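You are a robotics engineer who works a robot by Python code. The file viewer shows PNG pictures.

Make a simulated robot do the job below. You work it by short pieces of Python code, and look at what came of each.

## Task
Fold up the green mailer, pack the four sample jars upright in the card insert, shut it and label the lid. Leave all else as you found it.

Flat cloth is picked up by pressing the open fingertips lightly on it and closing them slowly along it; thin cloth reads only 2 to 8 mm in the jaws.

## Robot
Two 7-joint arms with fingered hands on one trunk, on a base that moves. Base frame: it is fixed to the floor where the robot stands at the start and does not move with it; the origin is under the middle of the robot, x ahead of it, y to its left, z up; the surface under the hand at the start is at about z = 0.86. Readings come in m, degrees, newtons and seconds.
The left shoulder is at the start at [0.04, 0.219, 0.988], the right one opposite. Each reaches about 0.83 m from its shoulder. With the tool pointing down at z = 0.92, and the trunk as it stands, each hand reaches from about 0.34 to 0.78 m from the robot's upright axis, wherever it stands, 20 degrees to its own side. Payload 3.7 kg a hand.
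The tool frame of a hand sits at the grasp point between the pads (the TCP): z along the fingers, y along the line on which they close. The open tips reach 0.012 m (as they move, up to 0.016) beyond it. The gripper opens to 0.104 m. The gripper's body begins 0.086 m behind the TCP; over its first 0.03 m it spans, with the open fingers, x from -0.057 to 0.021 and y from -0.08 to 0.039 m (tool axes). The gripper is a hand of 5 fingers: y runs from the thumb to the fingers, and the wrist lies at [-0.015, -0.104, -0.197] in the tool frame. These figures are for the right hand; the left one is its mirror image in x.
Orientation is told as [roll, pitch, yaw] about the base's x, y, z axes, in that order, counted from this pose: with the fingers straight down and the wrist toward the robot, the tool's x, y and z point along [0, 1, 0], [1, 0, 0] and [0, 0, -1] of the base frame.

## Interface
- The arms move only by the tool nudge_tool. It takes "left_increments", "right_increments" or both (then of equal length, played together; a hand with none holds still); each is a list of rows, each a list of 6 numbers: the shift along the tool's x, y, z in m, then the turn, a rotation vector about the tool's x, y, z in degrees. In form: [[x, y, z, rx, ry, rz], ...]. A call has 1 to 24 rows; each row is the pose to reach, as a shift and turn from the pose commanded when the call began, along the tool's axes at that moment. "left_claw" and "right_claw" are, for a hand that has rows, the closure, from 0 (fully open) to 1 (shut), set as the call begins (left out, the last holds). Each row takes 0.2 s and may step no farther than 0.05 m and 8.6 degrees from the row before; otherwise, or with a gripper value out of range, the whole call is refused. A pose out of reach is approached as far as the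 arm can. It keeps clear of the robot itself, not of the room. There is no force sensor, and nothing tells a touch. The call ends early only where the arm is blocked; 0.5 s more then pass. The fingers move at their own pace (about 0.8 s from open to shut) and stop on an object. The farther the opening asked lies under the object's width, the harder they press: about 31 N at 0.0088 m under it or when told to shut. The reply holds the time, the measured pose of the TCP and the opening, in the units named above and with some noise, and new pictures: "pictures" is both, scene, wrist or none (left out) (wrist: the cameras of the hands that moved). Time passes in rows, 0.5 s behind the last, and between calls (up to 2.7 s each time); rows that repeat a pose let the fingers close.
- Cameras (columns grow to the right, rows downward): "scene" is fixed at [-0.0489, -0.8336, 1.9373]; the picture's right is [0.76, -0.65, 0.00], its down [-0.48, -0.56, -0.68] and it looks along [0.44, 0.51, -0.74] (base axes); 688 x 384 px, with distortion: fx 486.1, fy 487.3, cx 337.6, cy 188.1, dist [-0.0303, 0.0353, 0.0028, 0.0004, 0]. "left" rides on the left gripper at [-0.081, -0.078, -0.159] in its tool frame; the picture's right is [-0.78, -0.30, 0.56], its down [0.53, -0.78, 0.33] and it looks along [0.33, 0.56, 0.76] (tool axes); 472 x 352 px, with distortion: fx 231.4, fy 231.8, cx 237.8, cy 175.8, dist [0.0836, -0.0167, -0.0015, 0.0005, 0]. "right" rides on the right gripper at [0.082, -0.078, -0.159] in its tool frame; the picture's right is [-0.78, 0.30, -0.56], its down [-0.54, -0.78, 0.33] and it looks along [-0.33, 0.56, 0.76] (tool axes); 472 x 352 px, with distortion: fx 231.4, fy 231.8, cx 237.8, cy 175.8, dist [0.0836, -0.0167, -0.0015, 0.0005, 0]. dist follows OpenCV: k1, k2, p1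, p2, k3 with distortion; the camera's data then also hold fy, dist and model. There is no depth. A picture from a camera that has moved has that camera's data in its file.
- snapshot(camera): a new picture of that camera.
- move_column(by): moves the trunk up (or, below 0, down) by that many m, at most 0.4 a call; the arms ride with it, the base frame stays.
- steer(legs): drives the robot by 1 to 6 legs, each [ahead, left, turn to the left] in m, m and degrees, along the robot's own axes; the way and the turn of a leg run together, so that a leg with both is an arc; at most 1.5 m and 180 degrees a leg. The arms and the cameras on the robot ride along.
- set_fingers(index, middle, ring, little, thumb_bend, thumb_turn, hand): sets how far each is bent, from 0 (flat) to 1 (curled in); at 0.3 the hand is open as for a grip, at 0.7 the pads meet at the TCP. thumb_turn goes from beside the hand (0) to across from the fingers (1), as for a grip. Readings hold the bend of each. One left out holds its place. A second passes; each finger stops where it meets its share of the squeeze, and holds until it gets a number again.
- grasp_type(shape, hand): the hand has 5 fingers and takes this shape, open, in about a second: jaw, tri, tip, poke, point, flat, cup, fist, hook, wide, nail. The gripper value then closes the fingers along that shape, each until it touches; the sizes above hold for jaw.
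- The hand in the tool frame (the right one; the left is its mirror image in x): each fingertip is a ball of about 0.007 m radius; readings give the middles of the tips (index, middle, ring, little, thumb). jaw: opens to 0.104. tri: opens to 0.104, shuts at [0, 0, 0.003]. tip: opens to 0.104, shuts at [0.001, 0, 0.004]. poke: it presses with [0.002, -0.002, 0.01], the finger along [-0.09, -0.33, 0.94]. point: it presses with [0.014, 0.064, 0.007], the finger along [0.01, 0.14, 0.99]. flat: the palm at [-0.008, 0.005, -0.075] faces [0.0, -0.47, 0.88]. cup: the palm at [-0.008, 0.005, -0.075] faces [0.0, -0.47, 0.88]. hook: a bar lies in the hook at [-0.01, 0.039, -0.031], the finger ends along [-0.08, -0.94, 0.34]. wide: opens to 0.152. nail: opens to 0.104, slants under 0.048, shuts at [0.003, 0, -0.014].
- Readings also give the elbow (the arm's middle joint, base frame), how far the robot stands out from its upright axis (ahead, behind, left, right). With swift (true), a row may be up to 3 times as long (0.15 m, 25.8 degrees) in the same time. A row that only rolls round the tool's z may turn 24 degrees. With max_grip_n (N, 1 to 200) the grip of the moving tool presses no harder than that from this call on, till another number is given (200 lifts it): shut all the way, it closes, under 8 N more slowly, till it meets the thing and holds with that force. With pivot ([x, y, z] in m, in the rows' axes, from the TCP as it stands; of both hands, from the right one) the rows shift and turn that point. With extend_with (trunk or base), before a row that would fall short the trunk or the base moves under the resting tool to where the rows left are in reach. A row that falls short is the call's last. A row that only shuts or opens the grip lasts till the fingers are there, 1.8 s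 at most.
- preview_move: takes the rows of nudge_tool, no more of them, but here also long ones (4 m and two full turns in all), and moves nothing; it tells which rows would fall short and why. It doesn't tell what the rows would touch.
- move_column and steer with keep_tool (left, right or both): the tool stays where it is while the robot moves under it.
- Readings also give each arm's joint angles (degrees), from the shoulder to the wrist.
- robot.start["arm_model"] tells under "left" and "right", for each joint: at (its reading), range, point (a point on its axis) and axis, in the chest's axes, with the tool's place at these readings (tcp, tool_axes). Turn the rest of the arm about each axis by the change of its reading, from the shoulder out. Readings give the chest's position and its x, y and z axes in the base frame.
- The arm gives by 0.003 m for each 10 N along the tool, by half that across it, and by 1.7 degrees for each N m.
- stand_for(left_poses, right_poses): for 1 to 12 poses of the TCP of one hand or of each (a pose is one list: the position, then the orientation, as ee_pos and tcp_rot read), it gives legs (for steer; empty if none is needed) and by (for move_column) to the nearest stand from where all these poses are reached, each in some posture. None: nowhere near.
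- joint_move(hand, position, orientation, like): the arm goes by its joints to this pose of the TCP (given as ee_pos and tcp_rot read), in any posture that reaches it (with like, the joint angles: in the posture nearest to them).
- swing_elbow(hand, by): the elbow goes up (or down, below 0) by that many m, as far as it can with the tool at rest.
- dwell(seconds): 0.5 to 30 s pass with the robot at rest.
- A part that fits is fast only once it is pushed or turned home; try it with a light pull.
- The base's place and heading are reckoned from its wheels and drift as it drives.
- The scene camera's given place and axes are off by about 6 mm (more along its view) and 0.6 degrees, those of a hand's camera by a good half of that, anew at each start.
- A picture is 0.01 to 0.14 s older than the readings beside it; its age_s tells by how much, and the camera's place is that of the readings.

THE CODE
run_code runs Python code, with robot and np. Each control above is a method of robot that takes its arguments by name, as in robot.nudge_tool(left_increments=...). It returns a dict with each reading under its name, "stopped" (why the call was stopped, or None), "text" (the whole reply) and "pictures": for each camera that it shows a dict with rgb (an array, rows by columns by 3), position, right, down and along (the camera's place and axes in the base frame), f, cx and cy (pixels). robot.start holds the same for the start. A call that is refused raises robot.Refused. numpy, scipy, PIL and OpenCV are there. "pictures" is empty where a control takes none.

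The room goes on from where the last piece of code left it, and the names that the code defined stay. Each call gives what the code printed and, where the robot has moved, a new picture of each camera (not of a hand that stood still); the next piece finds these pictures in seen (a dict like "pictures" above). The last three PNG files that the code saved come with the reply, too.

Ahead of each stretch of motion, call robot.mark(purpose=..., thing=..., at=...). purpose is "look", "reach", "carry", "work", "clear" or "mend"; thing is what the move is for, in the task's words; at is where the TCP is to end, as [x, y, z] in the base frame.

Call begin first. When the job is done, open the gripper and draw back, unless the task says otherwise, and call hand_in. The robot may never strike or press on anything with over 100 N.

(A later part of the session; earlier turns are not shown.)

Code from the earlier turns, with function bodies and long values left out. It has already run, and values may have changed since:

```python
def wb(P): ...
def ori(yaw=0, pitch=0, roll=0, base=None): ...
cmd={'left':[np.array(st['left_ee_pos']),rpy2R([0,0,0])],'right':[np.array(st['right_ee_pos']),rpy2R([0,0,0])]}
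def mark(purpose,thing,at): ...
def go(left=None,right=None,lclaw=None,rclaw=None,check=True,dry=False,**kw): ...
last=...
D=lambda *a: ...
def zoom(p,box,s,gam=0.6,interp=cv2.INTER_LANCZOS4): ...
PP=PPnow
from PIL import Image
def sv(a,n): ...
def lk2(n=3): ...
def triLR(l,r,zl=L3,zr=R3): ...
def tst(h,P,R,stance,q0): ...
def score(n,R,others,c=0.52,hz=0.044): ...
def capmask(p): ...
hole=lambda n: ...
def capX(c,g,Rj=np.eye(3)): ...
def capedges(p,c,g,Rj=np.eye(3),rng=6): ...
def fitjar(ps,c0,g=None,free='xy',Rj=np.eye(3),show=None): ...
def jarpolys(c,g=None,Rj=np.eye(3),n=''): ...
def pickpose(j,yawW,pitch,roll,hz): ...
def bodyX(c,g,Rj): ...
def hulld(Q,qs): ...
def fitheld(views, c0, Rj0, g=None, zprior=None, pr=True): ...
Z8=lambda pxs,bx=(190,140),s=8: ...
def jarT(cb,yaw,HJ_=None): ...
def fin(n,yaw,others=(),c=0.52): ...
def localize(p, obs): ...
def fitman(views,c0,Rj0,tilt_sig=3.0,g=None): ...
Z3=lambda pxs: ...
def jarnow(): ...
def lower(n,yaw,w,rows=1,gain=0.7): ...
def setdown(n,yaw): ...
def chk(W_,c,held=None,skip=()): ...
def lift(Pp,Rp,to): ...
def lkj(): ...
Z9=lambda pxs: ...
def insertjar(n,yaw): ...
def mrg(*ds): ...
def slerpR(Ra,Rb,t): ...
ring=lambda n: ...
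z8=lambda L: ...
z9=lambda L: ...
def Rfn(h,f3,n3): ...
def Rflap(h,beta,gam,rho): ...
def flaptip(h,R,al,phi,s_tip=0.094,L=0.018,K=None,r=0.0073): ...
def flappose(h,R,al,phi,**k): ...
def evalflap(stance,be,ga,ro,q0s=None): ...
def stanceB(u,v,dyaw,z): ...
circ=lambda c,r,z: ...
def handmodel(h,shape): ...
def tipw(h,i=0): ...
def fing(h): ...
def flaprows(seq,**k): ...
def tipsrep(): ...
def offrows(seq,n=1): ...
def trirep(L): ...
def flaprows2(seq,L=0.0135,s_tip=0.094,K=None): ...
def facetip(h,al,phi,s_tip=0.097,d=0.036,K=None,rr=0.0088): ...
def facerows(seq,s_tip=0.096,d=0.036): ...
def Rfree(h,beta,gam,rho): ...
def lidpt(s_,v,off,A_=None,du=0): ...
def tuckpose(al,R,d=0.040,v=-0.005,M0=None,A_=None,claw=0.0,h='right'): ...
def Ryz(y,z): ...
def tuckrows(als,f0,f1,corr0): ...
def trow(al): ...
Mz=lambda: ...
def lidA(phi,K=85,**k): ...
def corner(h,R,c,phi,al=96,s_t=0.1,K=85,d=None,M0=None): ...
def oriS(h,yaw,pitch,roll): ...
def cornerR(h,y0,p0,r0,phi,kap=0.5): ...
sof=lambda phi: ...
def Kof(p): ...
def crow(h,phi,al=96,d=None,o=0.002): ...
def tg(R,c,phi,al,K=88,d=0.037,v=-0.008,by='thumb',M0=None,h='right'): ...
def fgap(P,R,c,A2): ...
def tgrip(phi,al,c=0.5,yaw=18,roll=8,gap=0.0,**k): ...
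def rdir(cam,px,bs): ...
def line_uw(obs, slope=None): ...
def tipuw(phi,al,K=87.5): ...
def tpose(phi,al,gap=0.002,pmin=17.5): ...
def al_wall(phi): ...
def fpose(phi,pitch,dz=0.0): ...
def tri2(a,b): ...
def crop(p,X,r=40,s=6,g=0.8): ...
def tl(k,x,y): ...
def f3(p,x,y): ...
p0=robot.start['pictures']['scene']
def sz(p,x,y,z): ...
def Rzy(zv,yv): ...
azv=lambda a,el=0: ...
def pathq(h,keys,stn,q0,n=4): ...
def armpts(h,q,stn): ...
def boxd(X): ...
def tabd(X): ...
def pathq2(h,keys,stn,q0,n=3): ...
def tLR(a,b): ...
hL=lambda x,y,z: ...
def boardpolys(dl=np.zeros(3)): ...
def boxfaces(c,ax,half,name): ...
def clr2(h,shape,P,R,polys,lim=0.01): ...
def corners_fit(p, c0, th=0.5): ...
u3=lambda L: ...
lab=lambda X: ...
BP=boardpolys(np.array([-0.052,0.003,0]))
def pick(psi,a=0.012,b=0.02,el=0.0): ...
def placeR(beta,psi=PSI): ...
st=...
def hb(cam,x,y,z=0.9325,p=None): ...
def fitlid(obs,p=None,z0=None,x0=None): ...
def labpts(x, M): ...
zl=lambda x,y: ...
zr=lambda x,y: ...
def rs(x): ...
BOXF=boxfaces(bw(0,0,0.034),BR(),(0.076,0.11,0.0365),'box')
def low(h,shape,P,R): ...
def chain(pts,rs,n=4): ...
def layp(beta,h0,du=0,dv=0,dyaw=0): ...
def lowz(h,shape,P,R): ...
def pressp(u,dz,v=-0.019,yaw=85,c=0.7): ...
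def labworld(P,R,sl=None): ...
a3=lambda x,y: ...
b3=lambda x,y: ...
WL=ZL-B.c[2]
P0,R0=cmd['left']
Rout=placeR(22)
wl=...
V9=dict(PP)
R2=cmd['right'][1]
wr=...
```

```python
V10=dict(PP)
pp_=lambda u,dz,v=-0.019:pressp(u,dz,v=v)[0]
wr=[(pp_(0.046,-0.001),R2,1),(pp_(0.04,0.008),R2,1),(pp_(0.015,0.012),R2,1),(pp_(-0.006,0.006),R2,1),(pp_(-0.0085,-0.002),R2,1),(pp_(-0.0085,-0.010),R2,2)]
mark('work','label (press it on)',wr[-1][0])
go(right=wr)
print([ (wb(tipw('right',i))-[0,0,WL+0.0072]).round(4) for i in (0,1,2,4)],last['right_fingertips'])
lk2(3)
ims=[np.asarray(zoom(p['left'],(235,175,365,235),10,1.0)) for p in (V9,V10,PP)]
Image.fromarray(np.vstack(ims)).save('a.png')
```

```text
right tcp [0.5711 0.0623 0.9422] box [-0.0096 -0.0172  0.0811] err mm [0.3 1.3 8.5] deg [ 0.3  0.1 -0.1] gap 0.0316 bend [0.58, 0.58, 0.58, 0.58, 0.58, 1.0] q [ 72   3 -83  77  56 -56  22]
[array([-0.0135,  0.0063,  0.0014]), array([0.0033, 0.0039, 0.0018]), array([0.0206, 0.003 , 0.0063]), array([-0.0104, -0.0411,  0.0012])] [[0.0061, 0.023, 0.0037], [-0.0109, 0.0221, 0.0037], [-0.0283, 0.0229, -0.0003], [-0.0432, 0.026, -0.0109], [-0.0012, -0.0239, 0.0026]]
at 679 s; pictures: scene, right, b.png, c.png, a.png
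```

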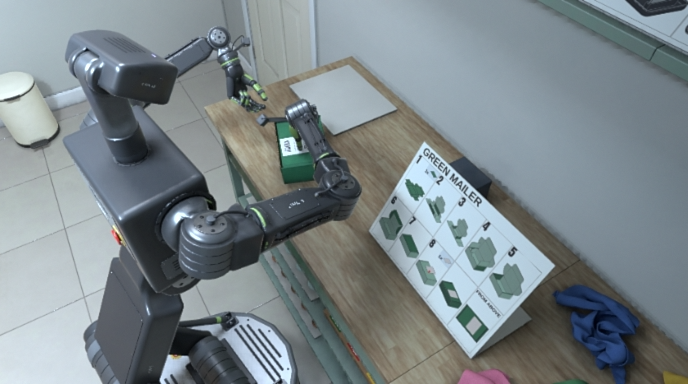

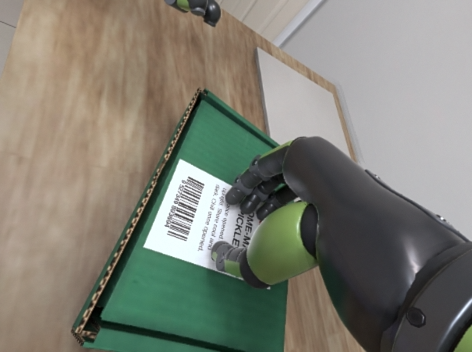

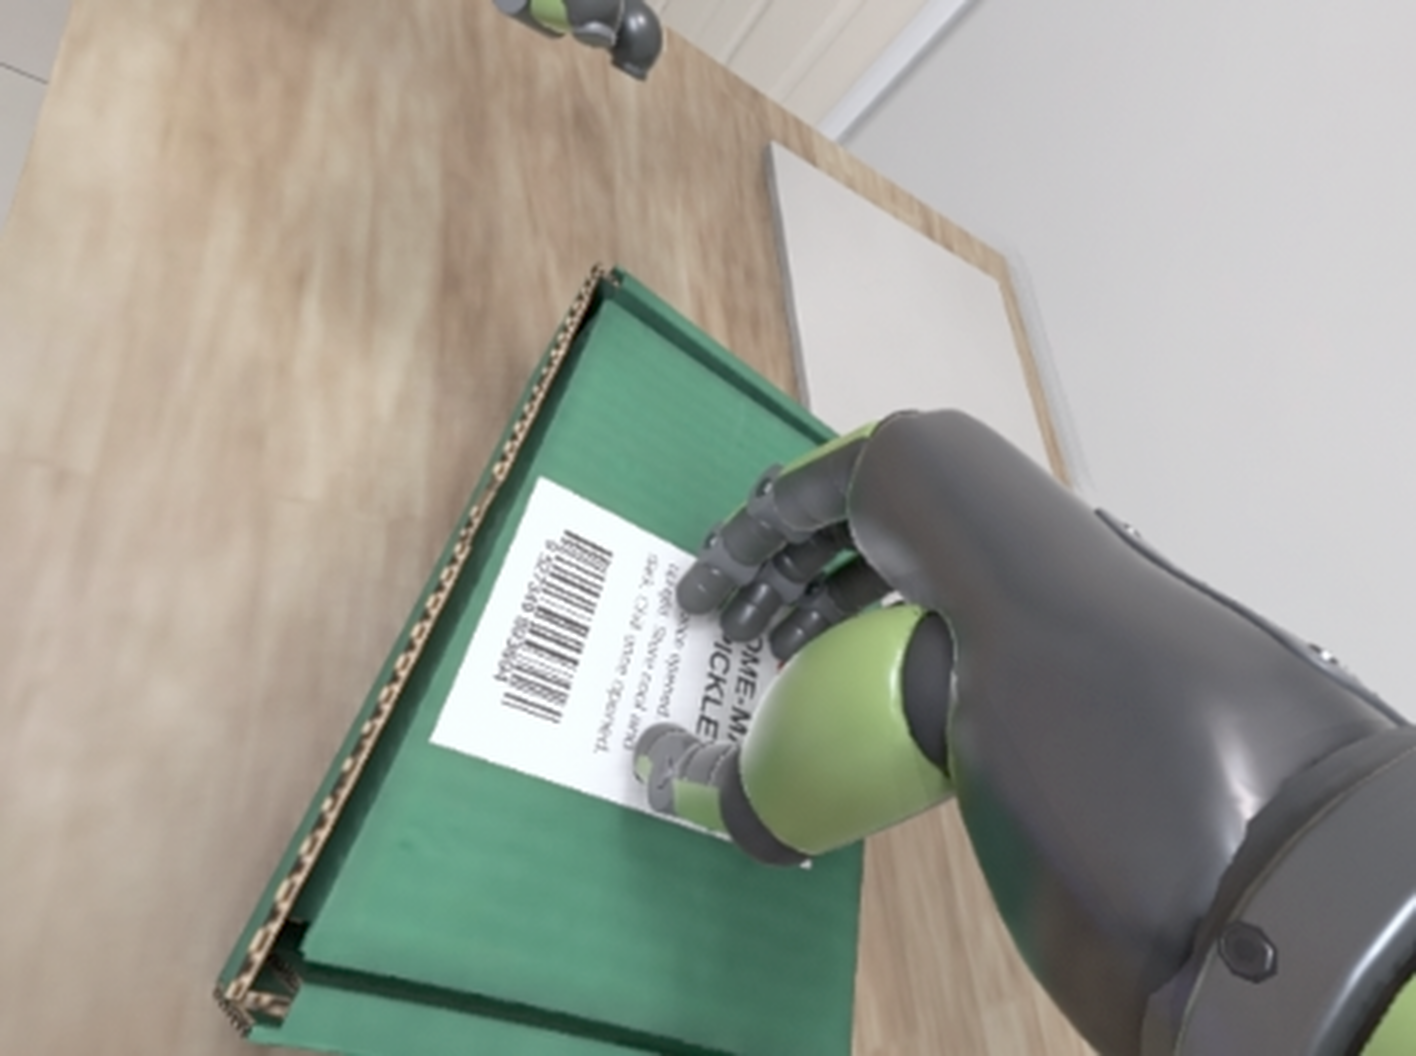

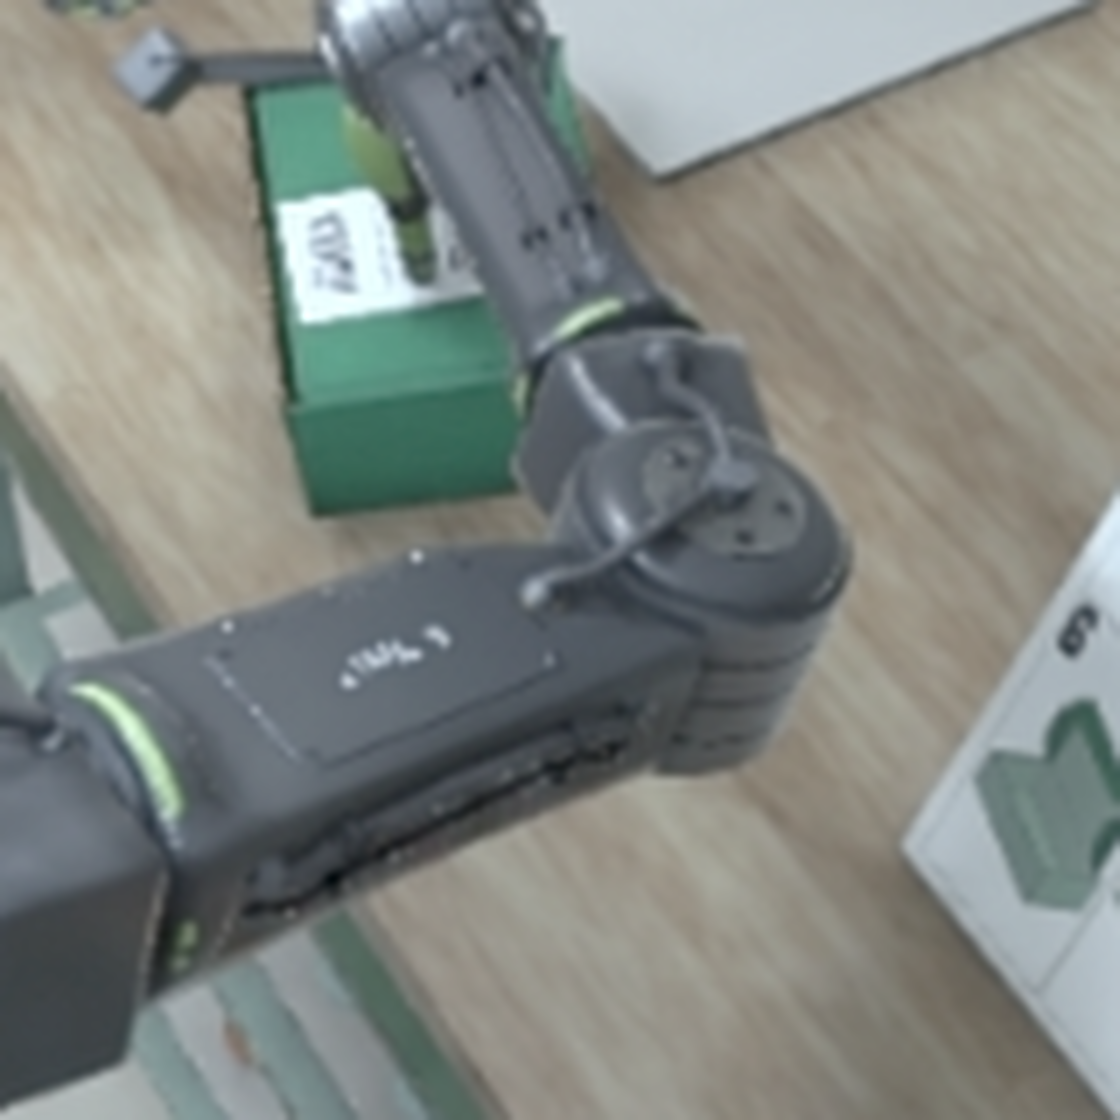

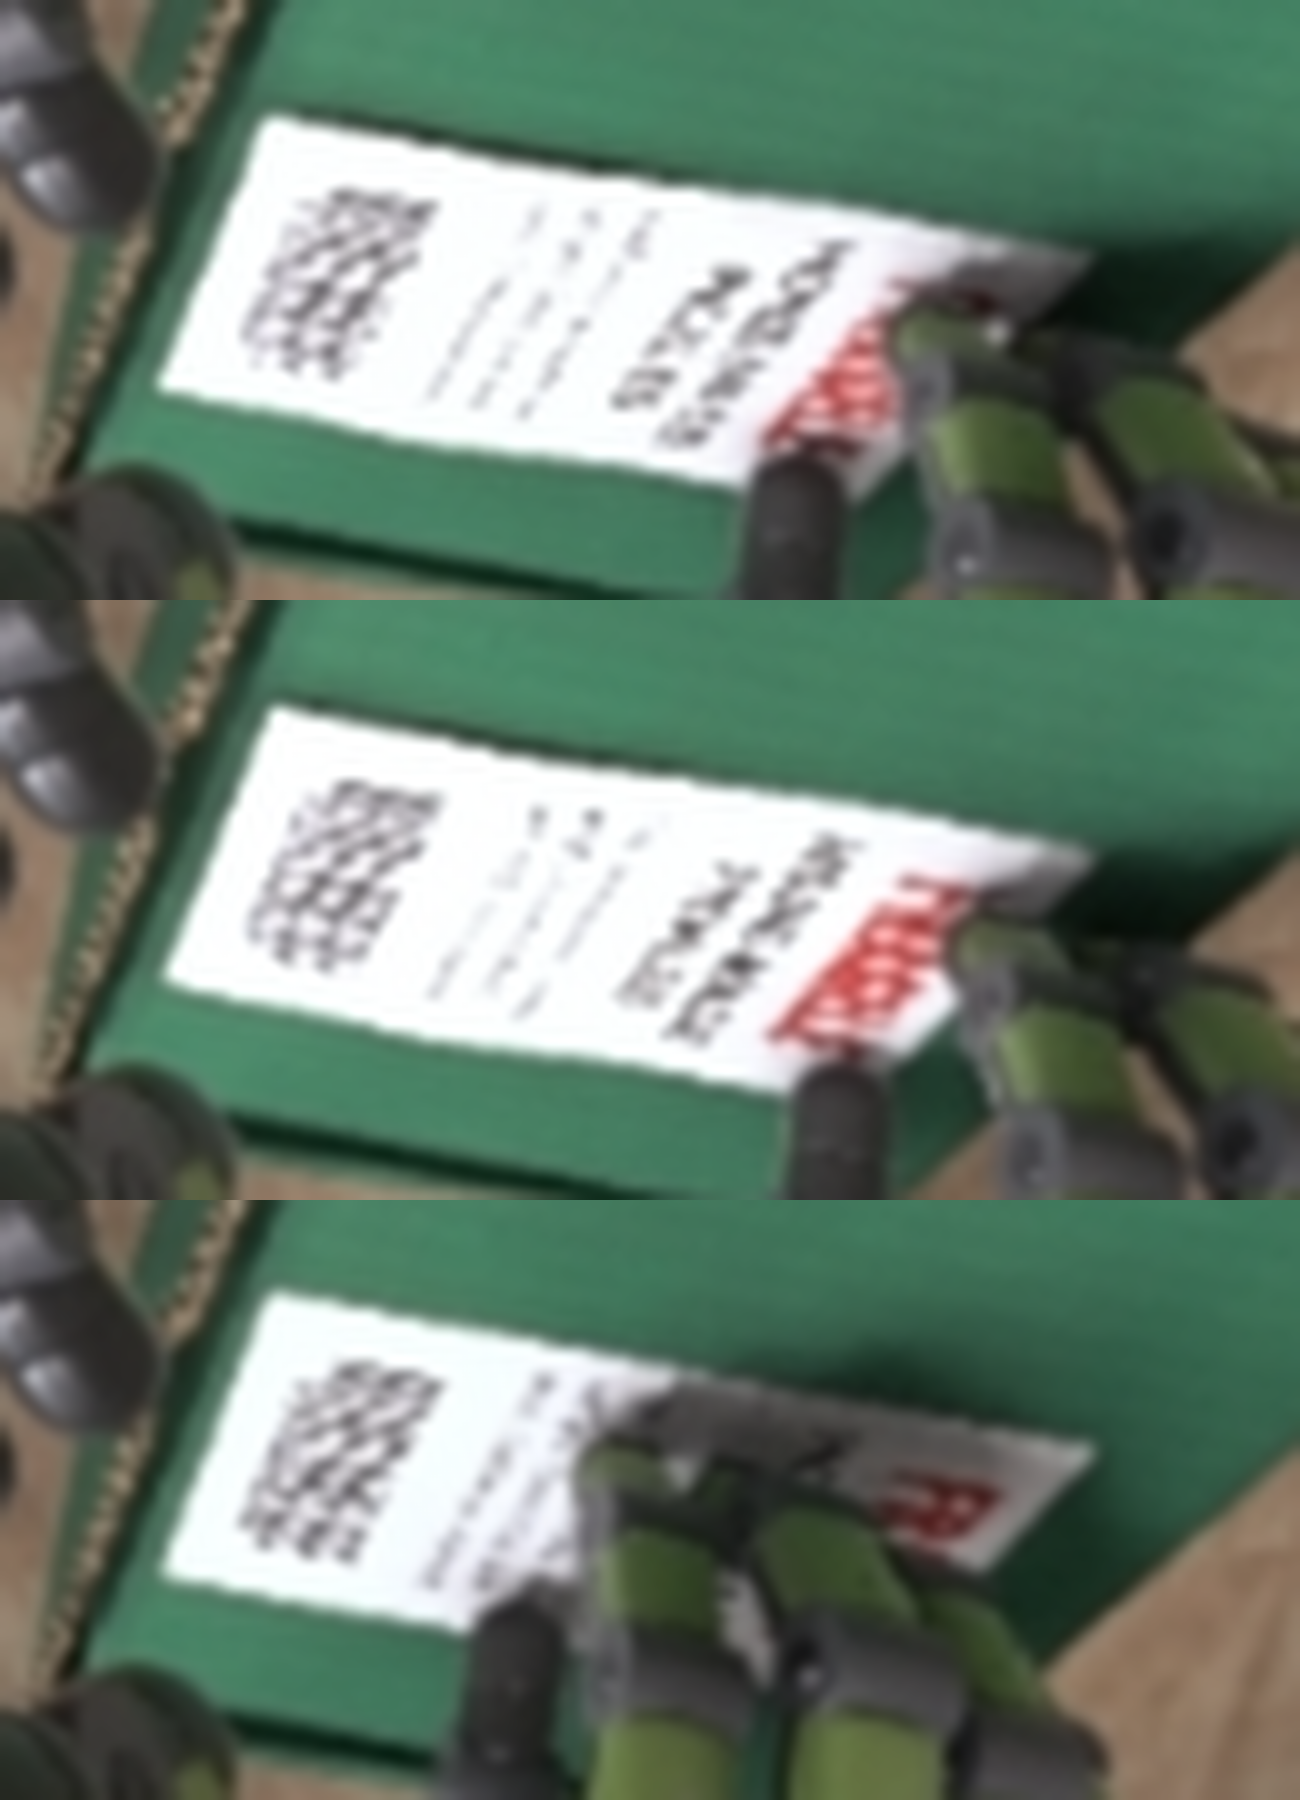

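```python
V11=dict(PP)
wr=[(pp_(-0.009,-0.002),R2,1),(pp_(-0.014,0.007),R2,1),(pp_(-0.032,0.010),R2,1),(pp_(-0.045,0.004),R2,1),(pp_(-0.0465,-0.004),R2,1),(pp_(-0.0465,-0.0112),R2,2)]
mark('work','label (press it on)',wr[-1][0])
go(right=wr)
print([ (wb(tipw('right',i))-[0,0,WL+0.0072]).round(4) for i in (0,1,2,4)],last['right_fingertips'])
lk2(3)
ims=[np.asarray(zoom(p['left'],(235,175,365,235),10,1.0)) for p in (V10,V11,PP)]
Image.fromarray(np.vstack(ims)).save('a.png')
```

```text
right tcp [0.5384 0.0813 0.9398] box [-0.0474 -0.0181  0.0787] err mm [0.5 0.5 7.3] deg [-0.1  0.2 -0.1] gap 0.0329 bend [0.58, 0.58, 0.58, 0.58, 0.56, 1.0] q [ 72   1 -85  81  52 -58  29]
[array([-0.0513,  0.0054, -0.0012]), array([-0.0345,  0.003 , -0.0008]), array([-0.0172,  0.0022,  0.0037]), array([-0.0496, -0.0407, -0.0009])] [[0.0061, 0.023, 0.0037], [-0.0109, 0.0221, 0.0037], [-0.0283, 0.0229, -0.0003], [-0.0432, 0.026, -0.0109], [0.0003, -0.0228, 0.0024]]
at 681 s; pictures: scene, right, b.png, c.png, a.png
```

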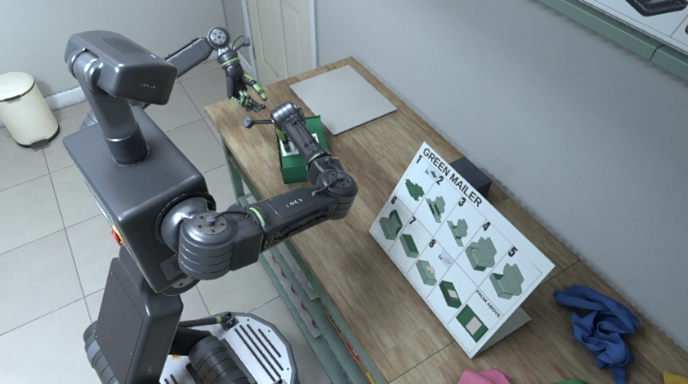

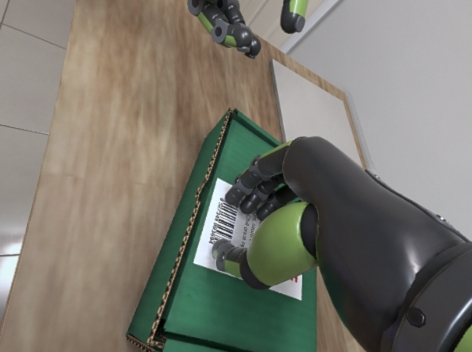

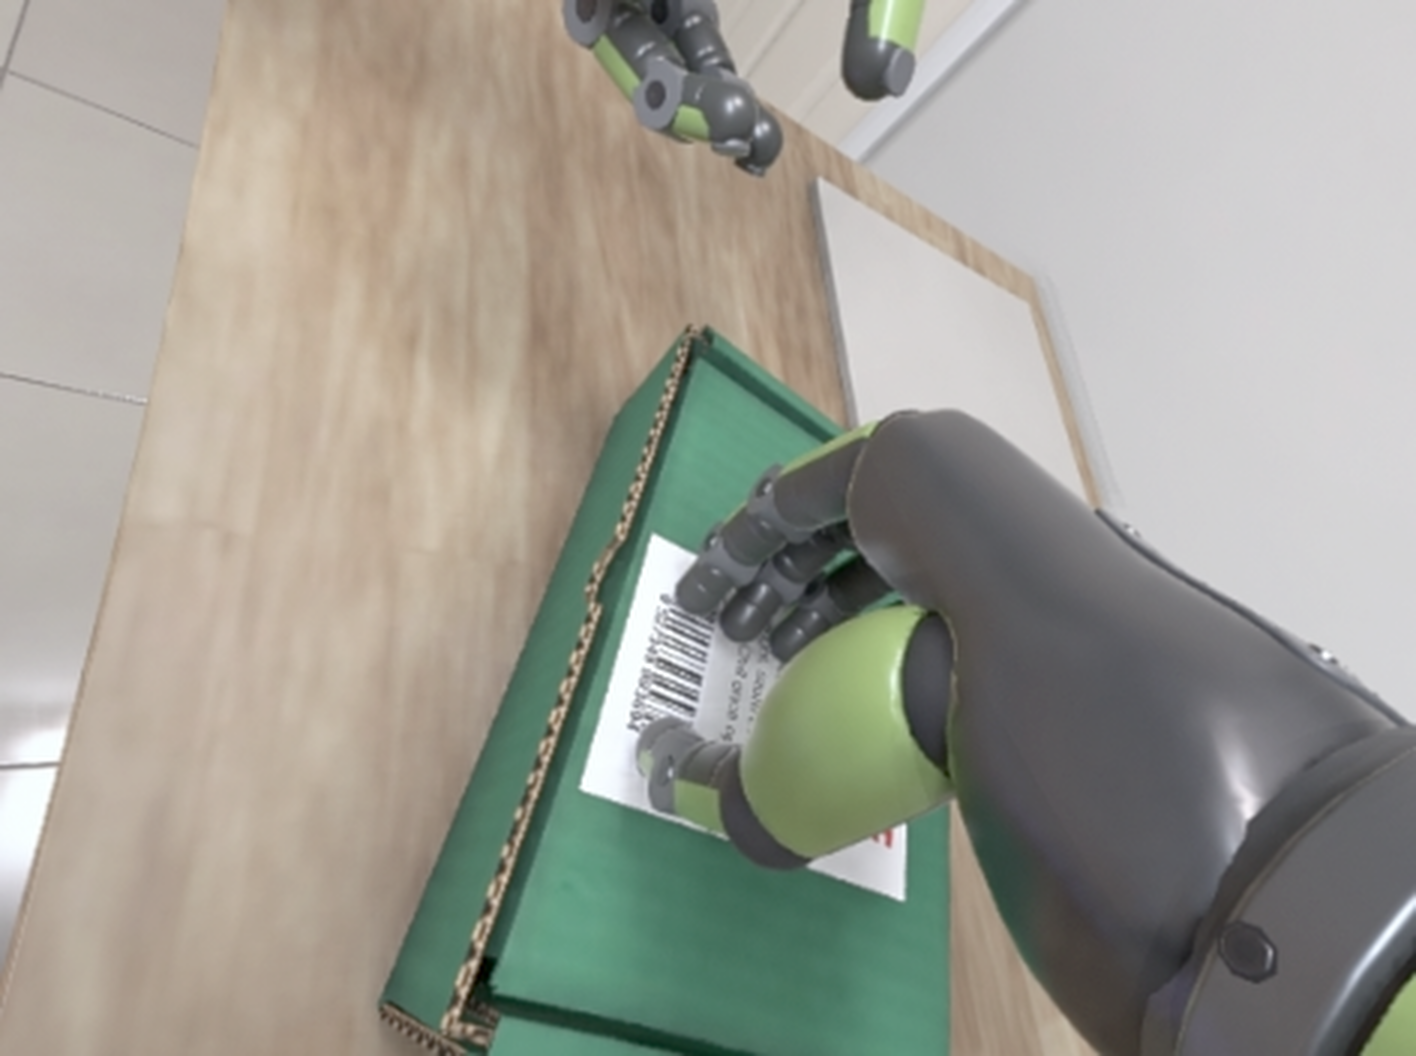

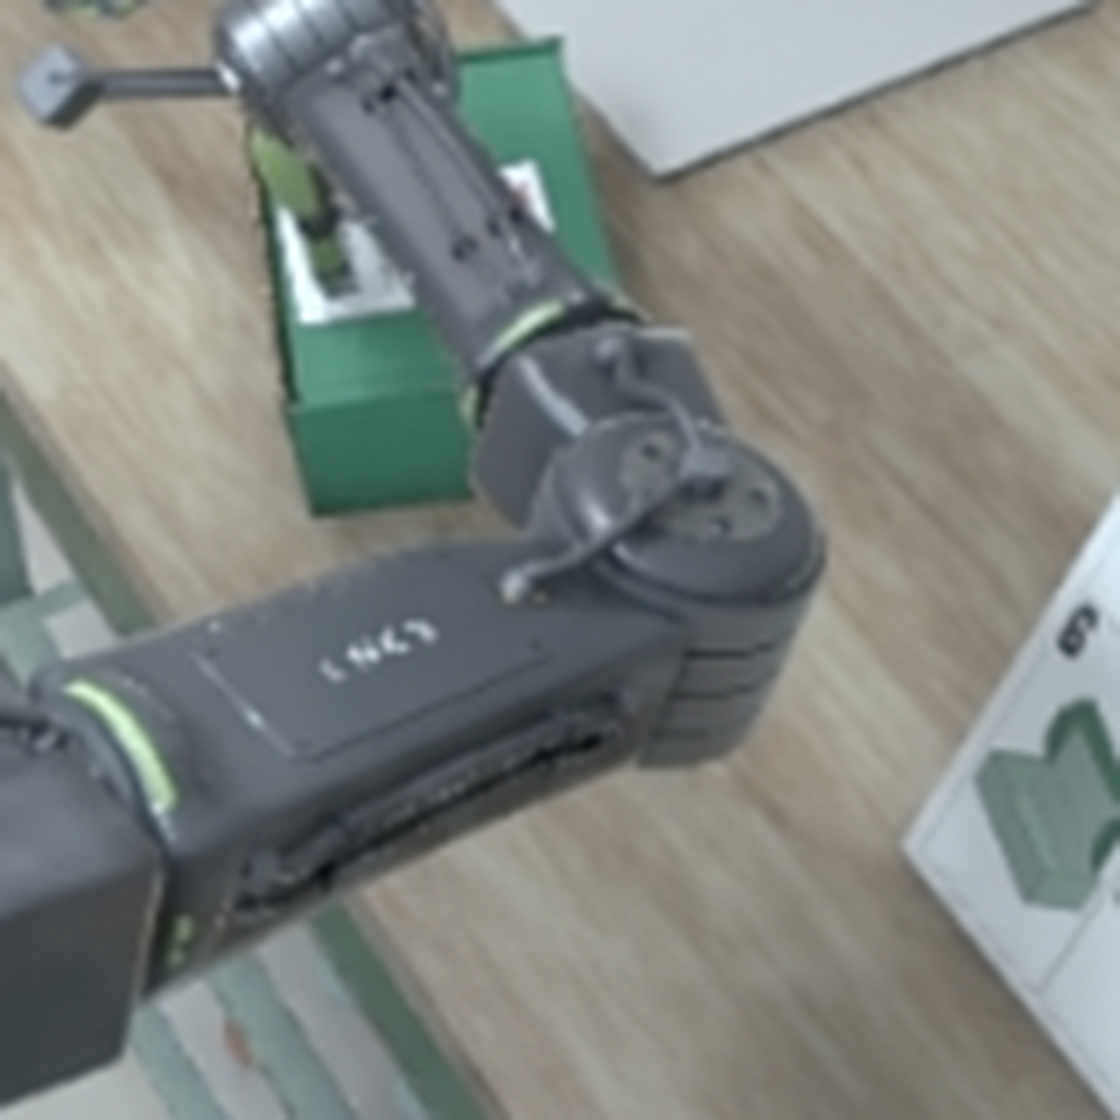

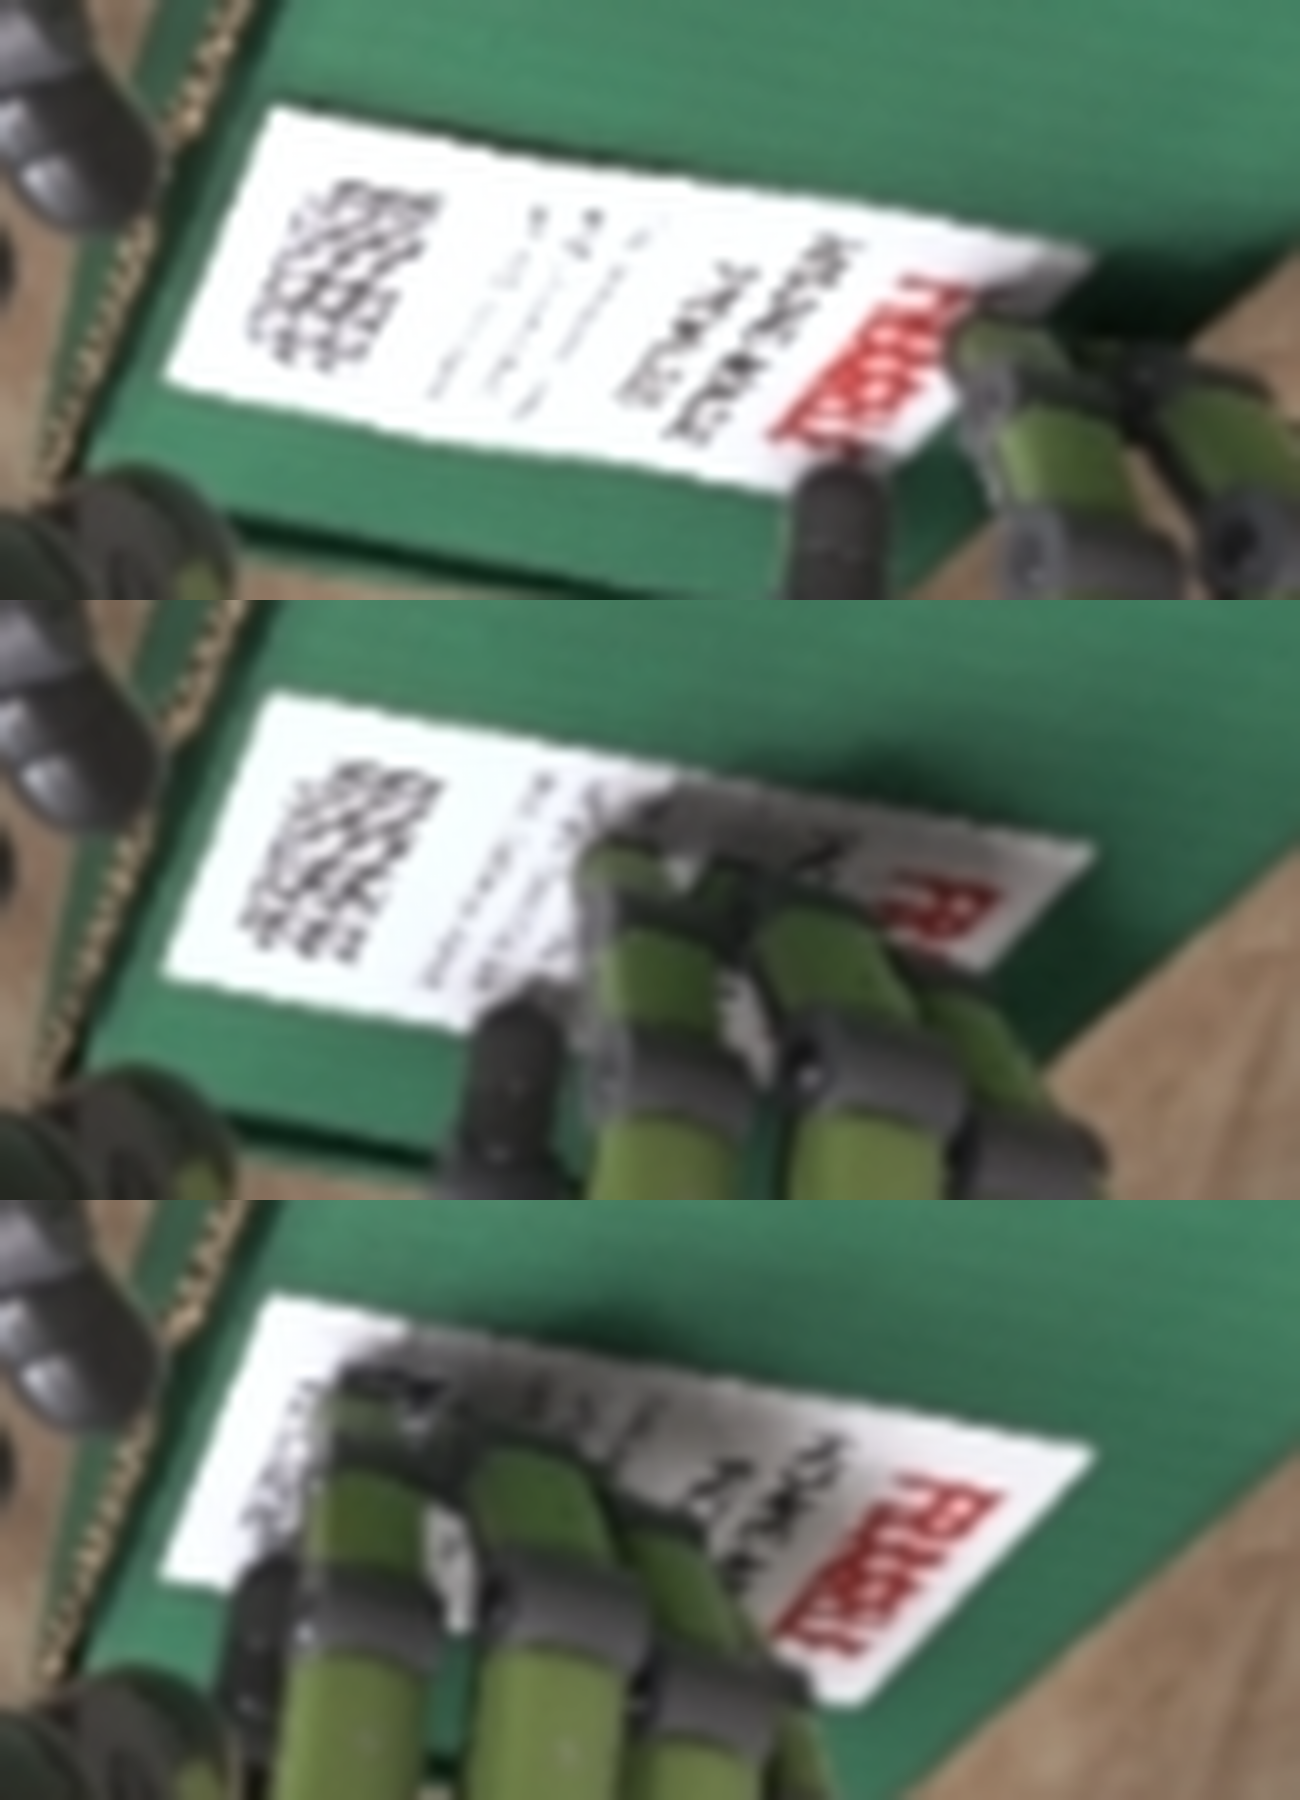

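```python
V12=dict(PP)
Pc,Rc_=pressp(-0.03,0.065,v=-0.13,yaw=72)
go(right=[(pp_(-0.0465,-0.002),R2,1),(pp_(-0.046,0.012),R2,1)]) if False else None
mark('clear','label',Pc)
go(right=[(pp_(-0.0465,-0.002),R2,1),(pp_(-0.046,0.014,-0.022),R2,1),(pp_(-0.043,0.036,-0.045),R2,1),(Pc,Rc_,3)])
lk2(3)
ims=[np.asarray(zoom(p['left'],(235,175,365,235),10,1.0)) for p in (V9,V12,PP)]
Image.fromarray(np.vstack(ims)).save('a.png')
```

```text
right tcp [ 0.4938 -0.0228  1.0087] box [-0.0312 -0.1302  0.1476] err mm [ 0.1 -0.9  0. ] deg [ 0.2  0.1 -0.1] gap 0.0306 bend [0.58, 0.58, 0.58, 0.58, 0.58, 1.0] q [ 76  19 -80 112  49 -75  50]
at 682 s; pictures: scene, right, b.png, c.png, a.png
```

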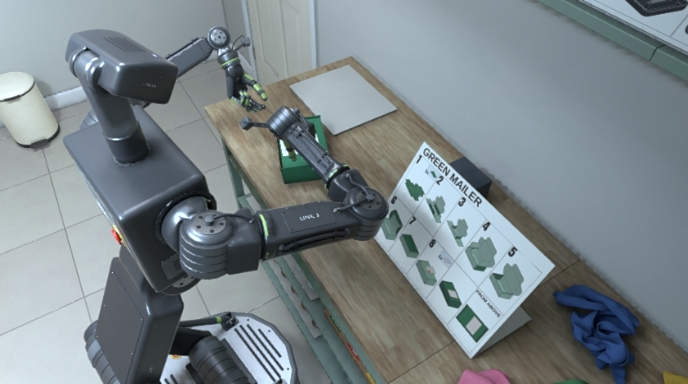

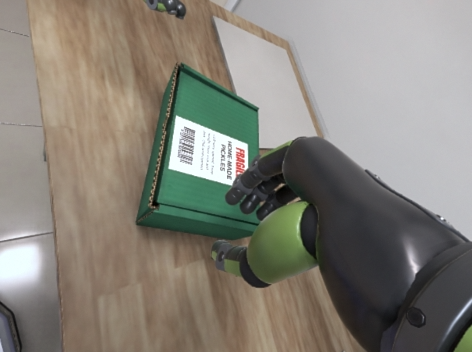

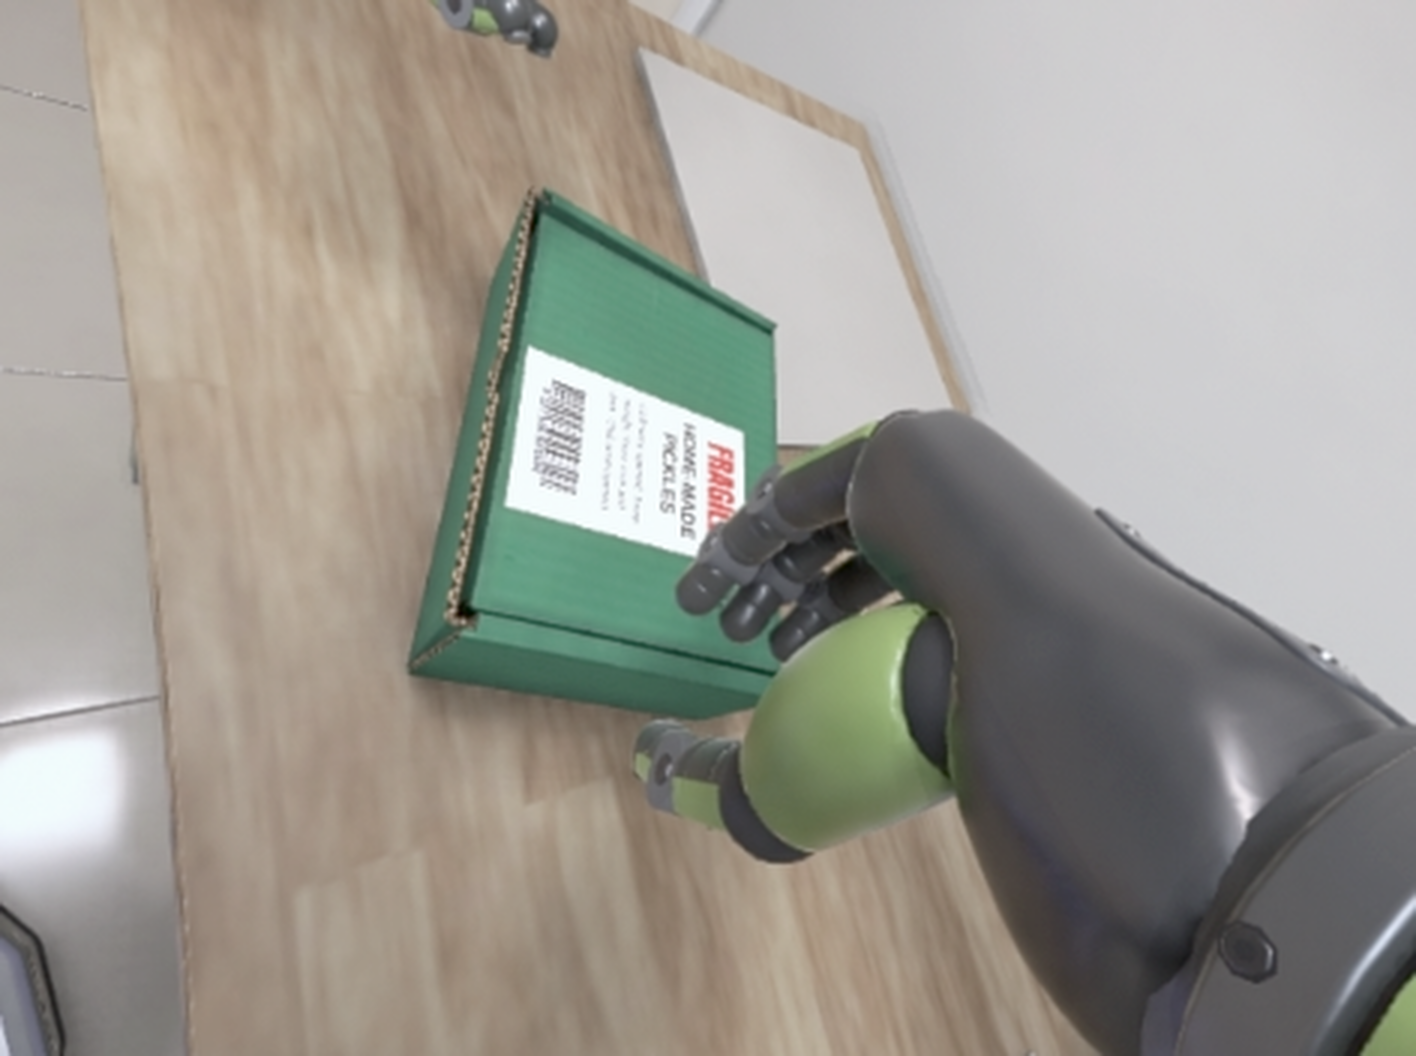

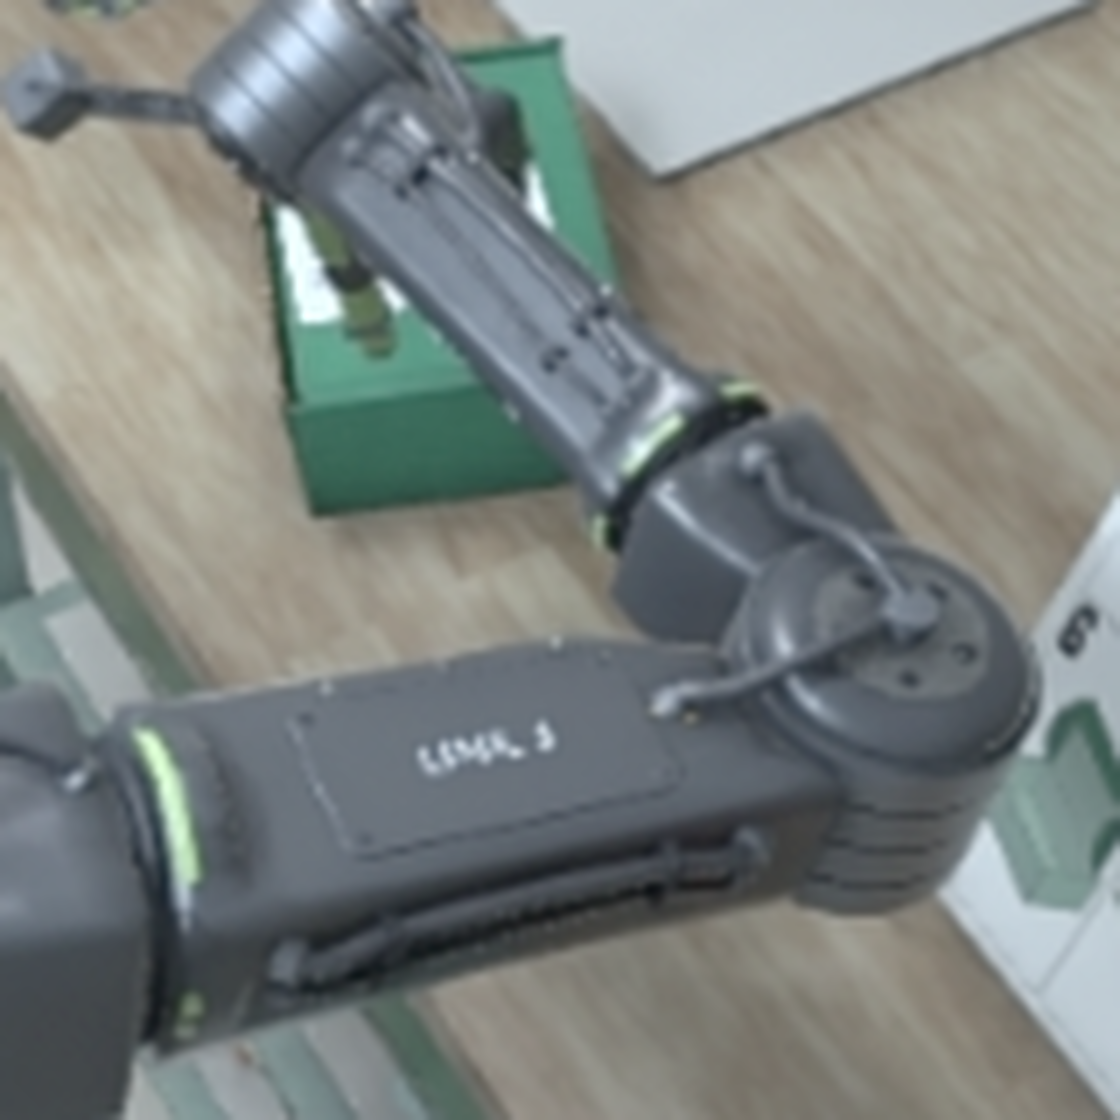

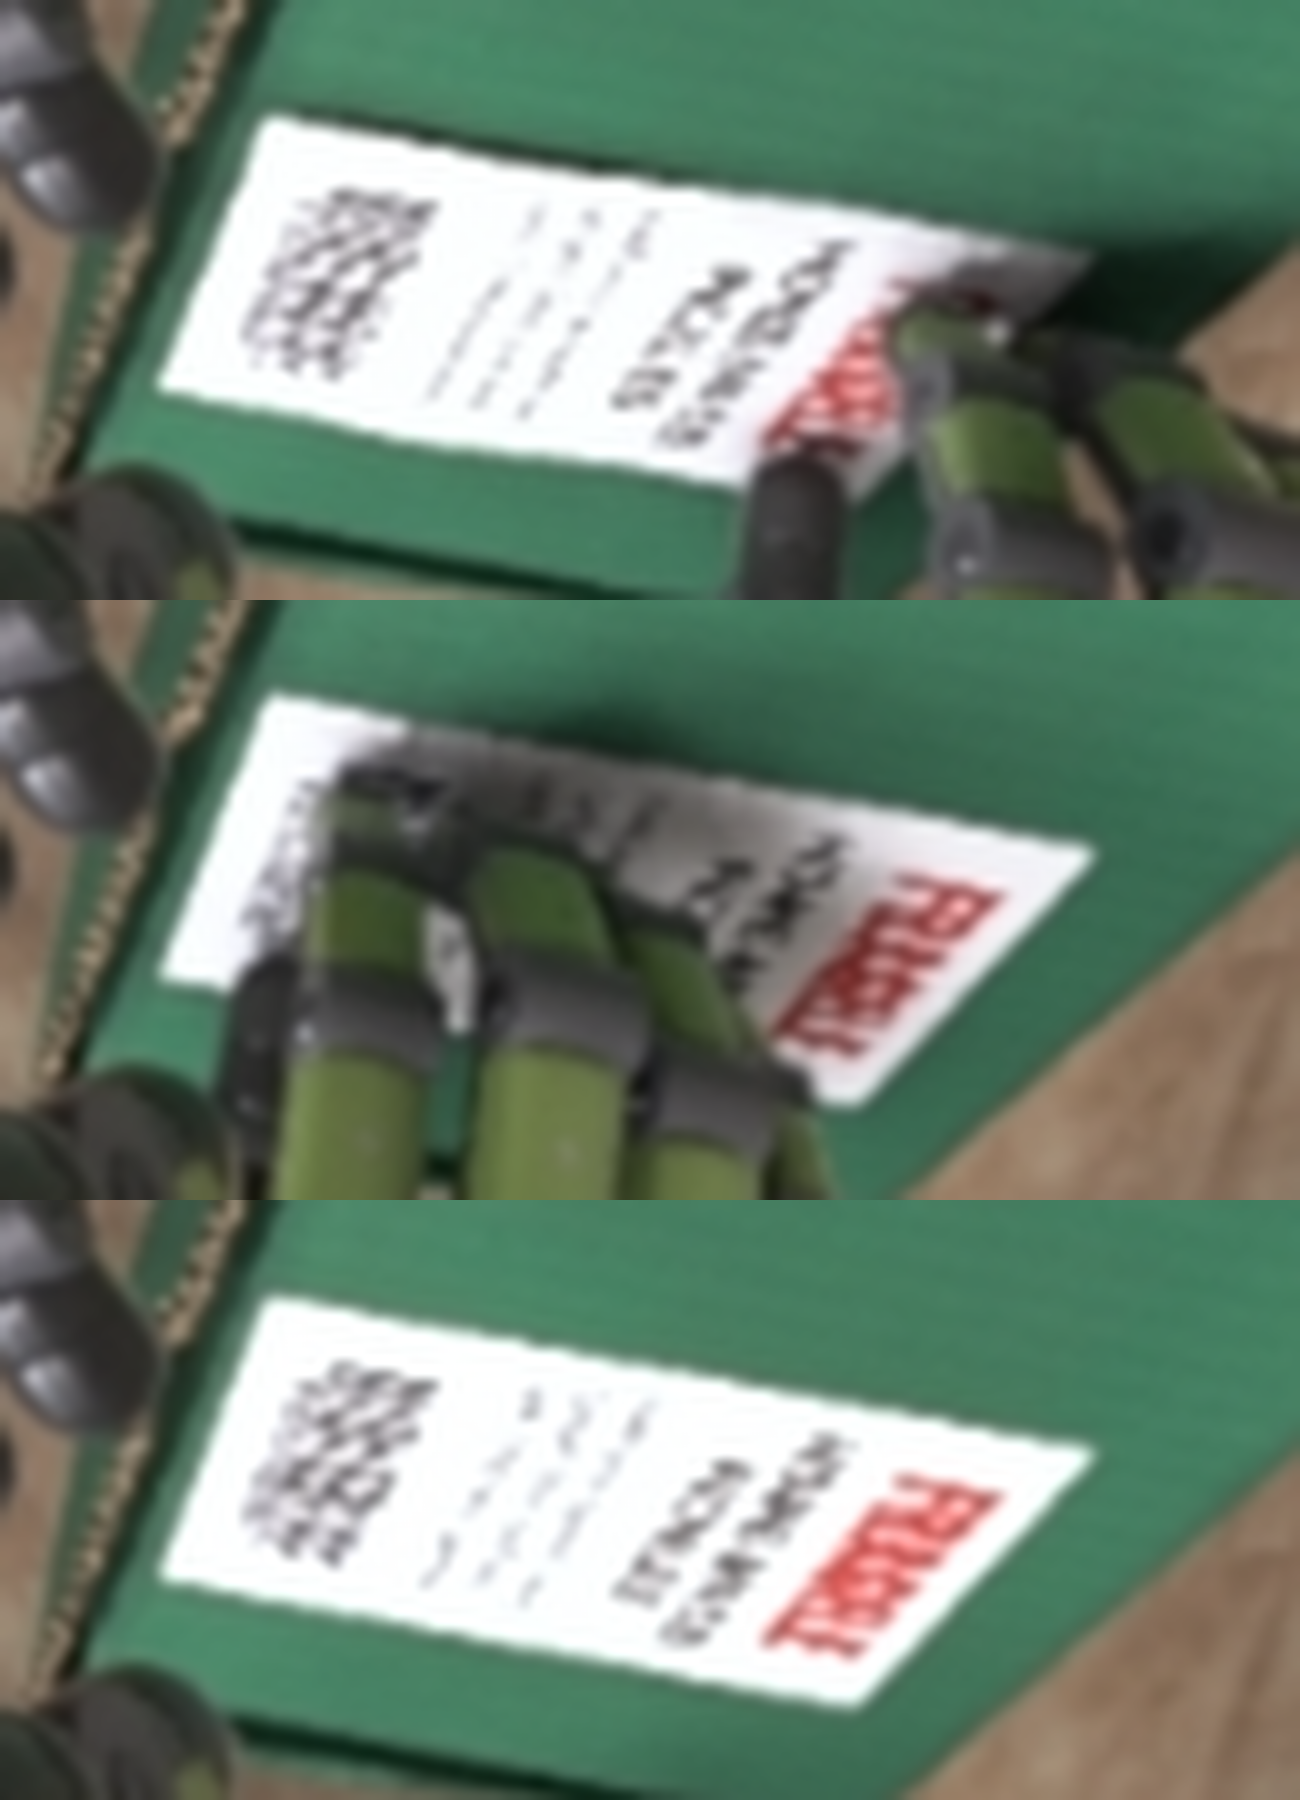

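```python
PL,RL=cmd['left']; PR,RR=cmd['right']
Pl=PL+[-0.04,0.06,0.06]; Pr=PR+[-0.03,-0.09,0.07]; Rr=slerpR(RR,ori(50,0,0),1.0)
qL=np.array(last['left_joint angles']); qR=np.array(last['right_joint angles'])
print(tst('left',Pl,RL,st,qL),tst('right',Pr,Rr,st,qR),clr2('left',('tri',0.0),PL,RL,BOXF,0.05)[:1],clr2('right',0.0,PR,RR,{**BOXF,**BP},0.06)[:1],clr2('right',0.0,Pr,Rr,{**BOXF,**BP},0.08)[:1])
mark('clear','mailer',Pr)
go(left=[(Pl,RL,5)],right=[(Pr,Rr,5)],lclaw=0.0,rclaw=0.0)
lk2(3)
Image.fromarray(np.vstack([p0['rgb'],PP['scene']['rgb']])).resize((688*2,384*4),Image.BICUBIC).save('c.png')
```

```text
20(e84) 18(e125) [(42, 'index11', 'box0-')] [] []
left tcp [0.5097 0.266  1.076 ] box [-0.1682  0.1246  0.2149] err mm [2.7 1.5 0.3] deg [-0.2  0.2 -0.5] gap 0.1019 bend [0.3, 0.3, 0.95, 0.96, 0.3, 0.97] q [  40   68  -21   84  111 -103  128]
right tcp [ 0.4644 -0.1115  1.079 ] box [-0.01   -0.2212  0.2179] err mm [-0.1  0.5  0.3] deg [ 0.2 -0.1 -0.1] gap 0.1018 bend [0.31, 0.3, 0.3, 0.3, 0.3, 0.98] q [ 82  28 -72 127  57 -96  71]
at 684 s; pictures: scene, right, left, a.png, b.png, c.png
```

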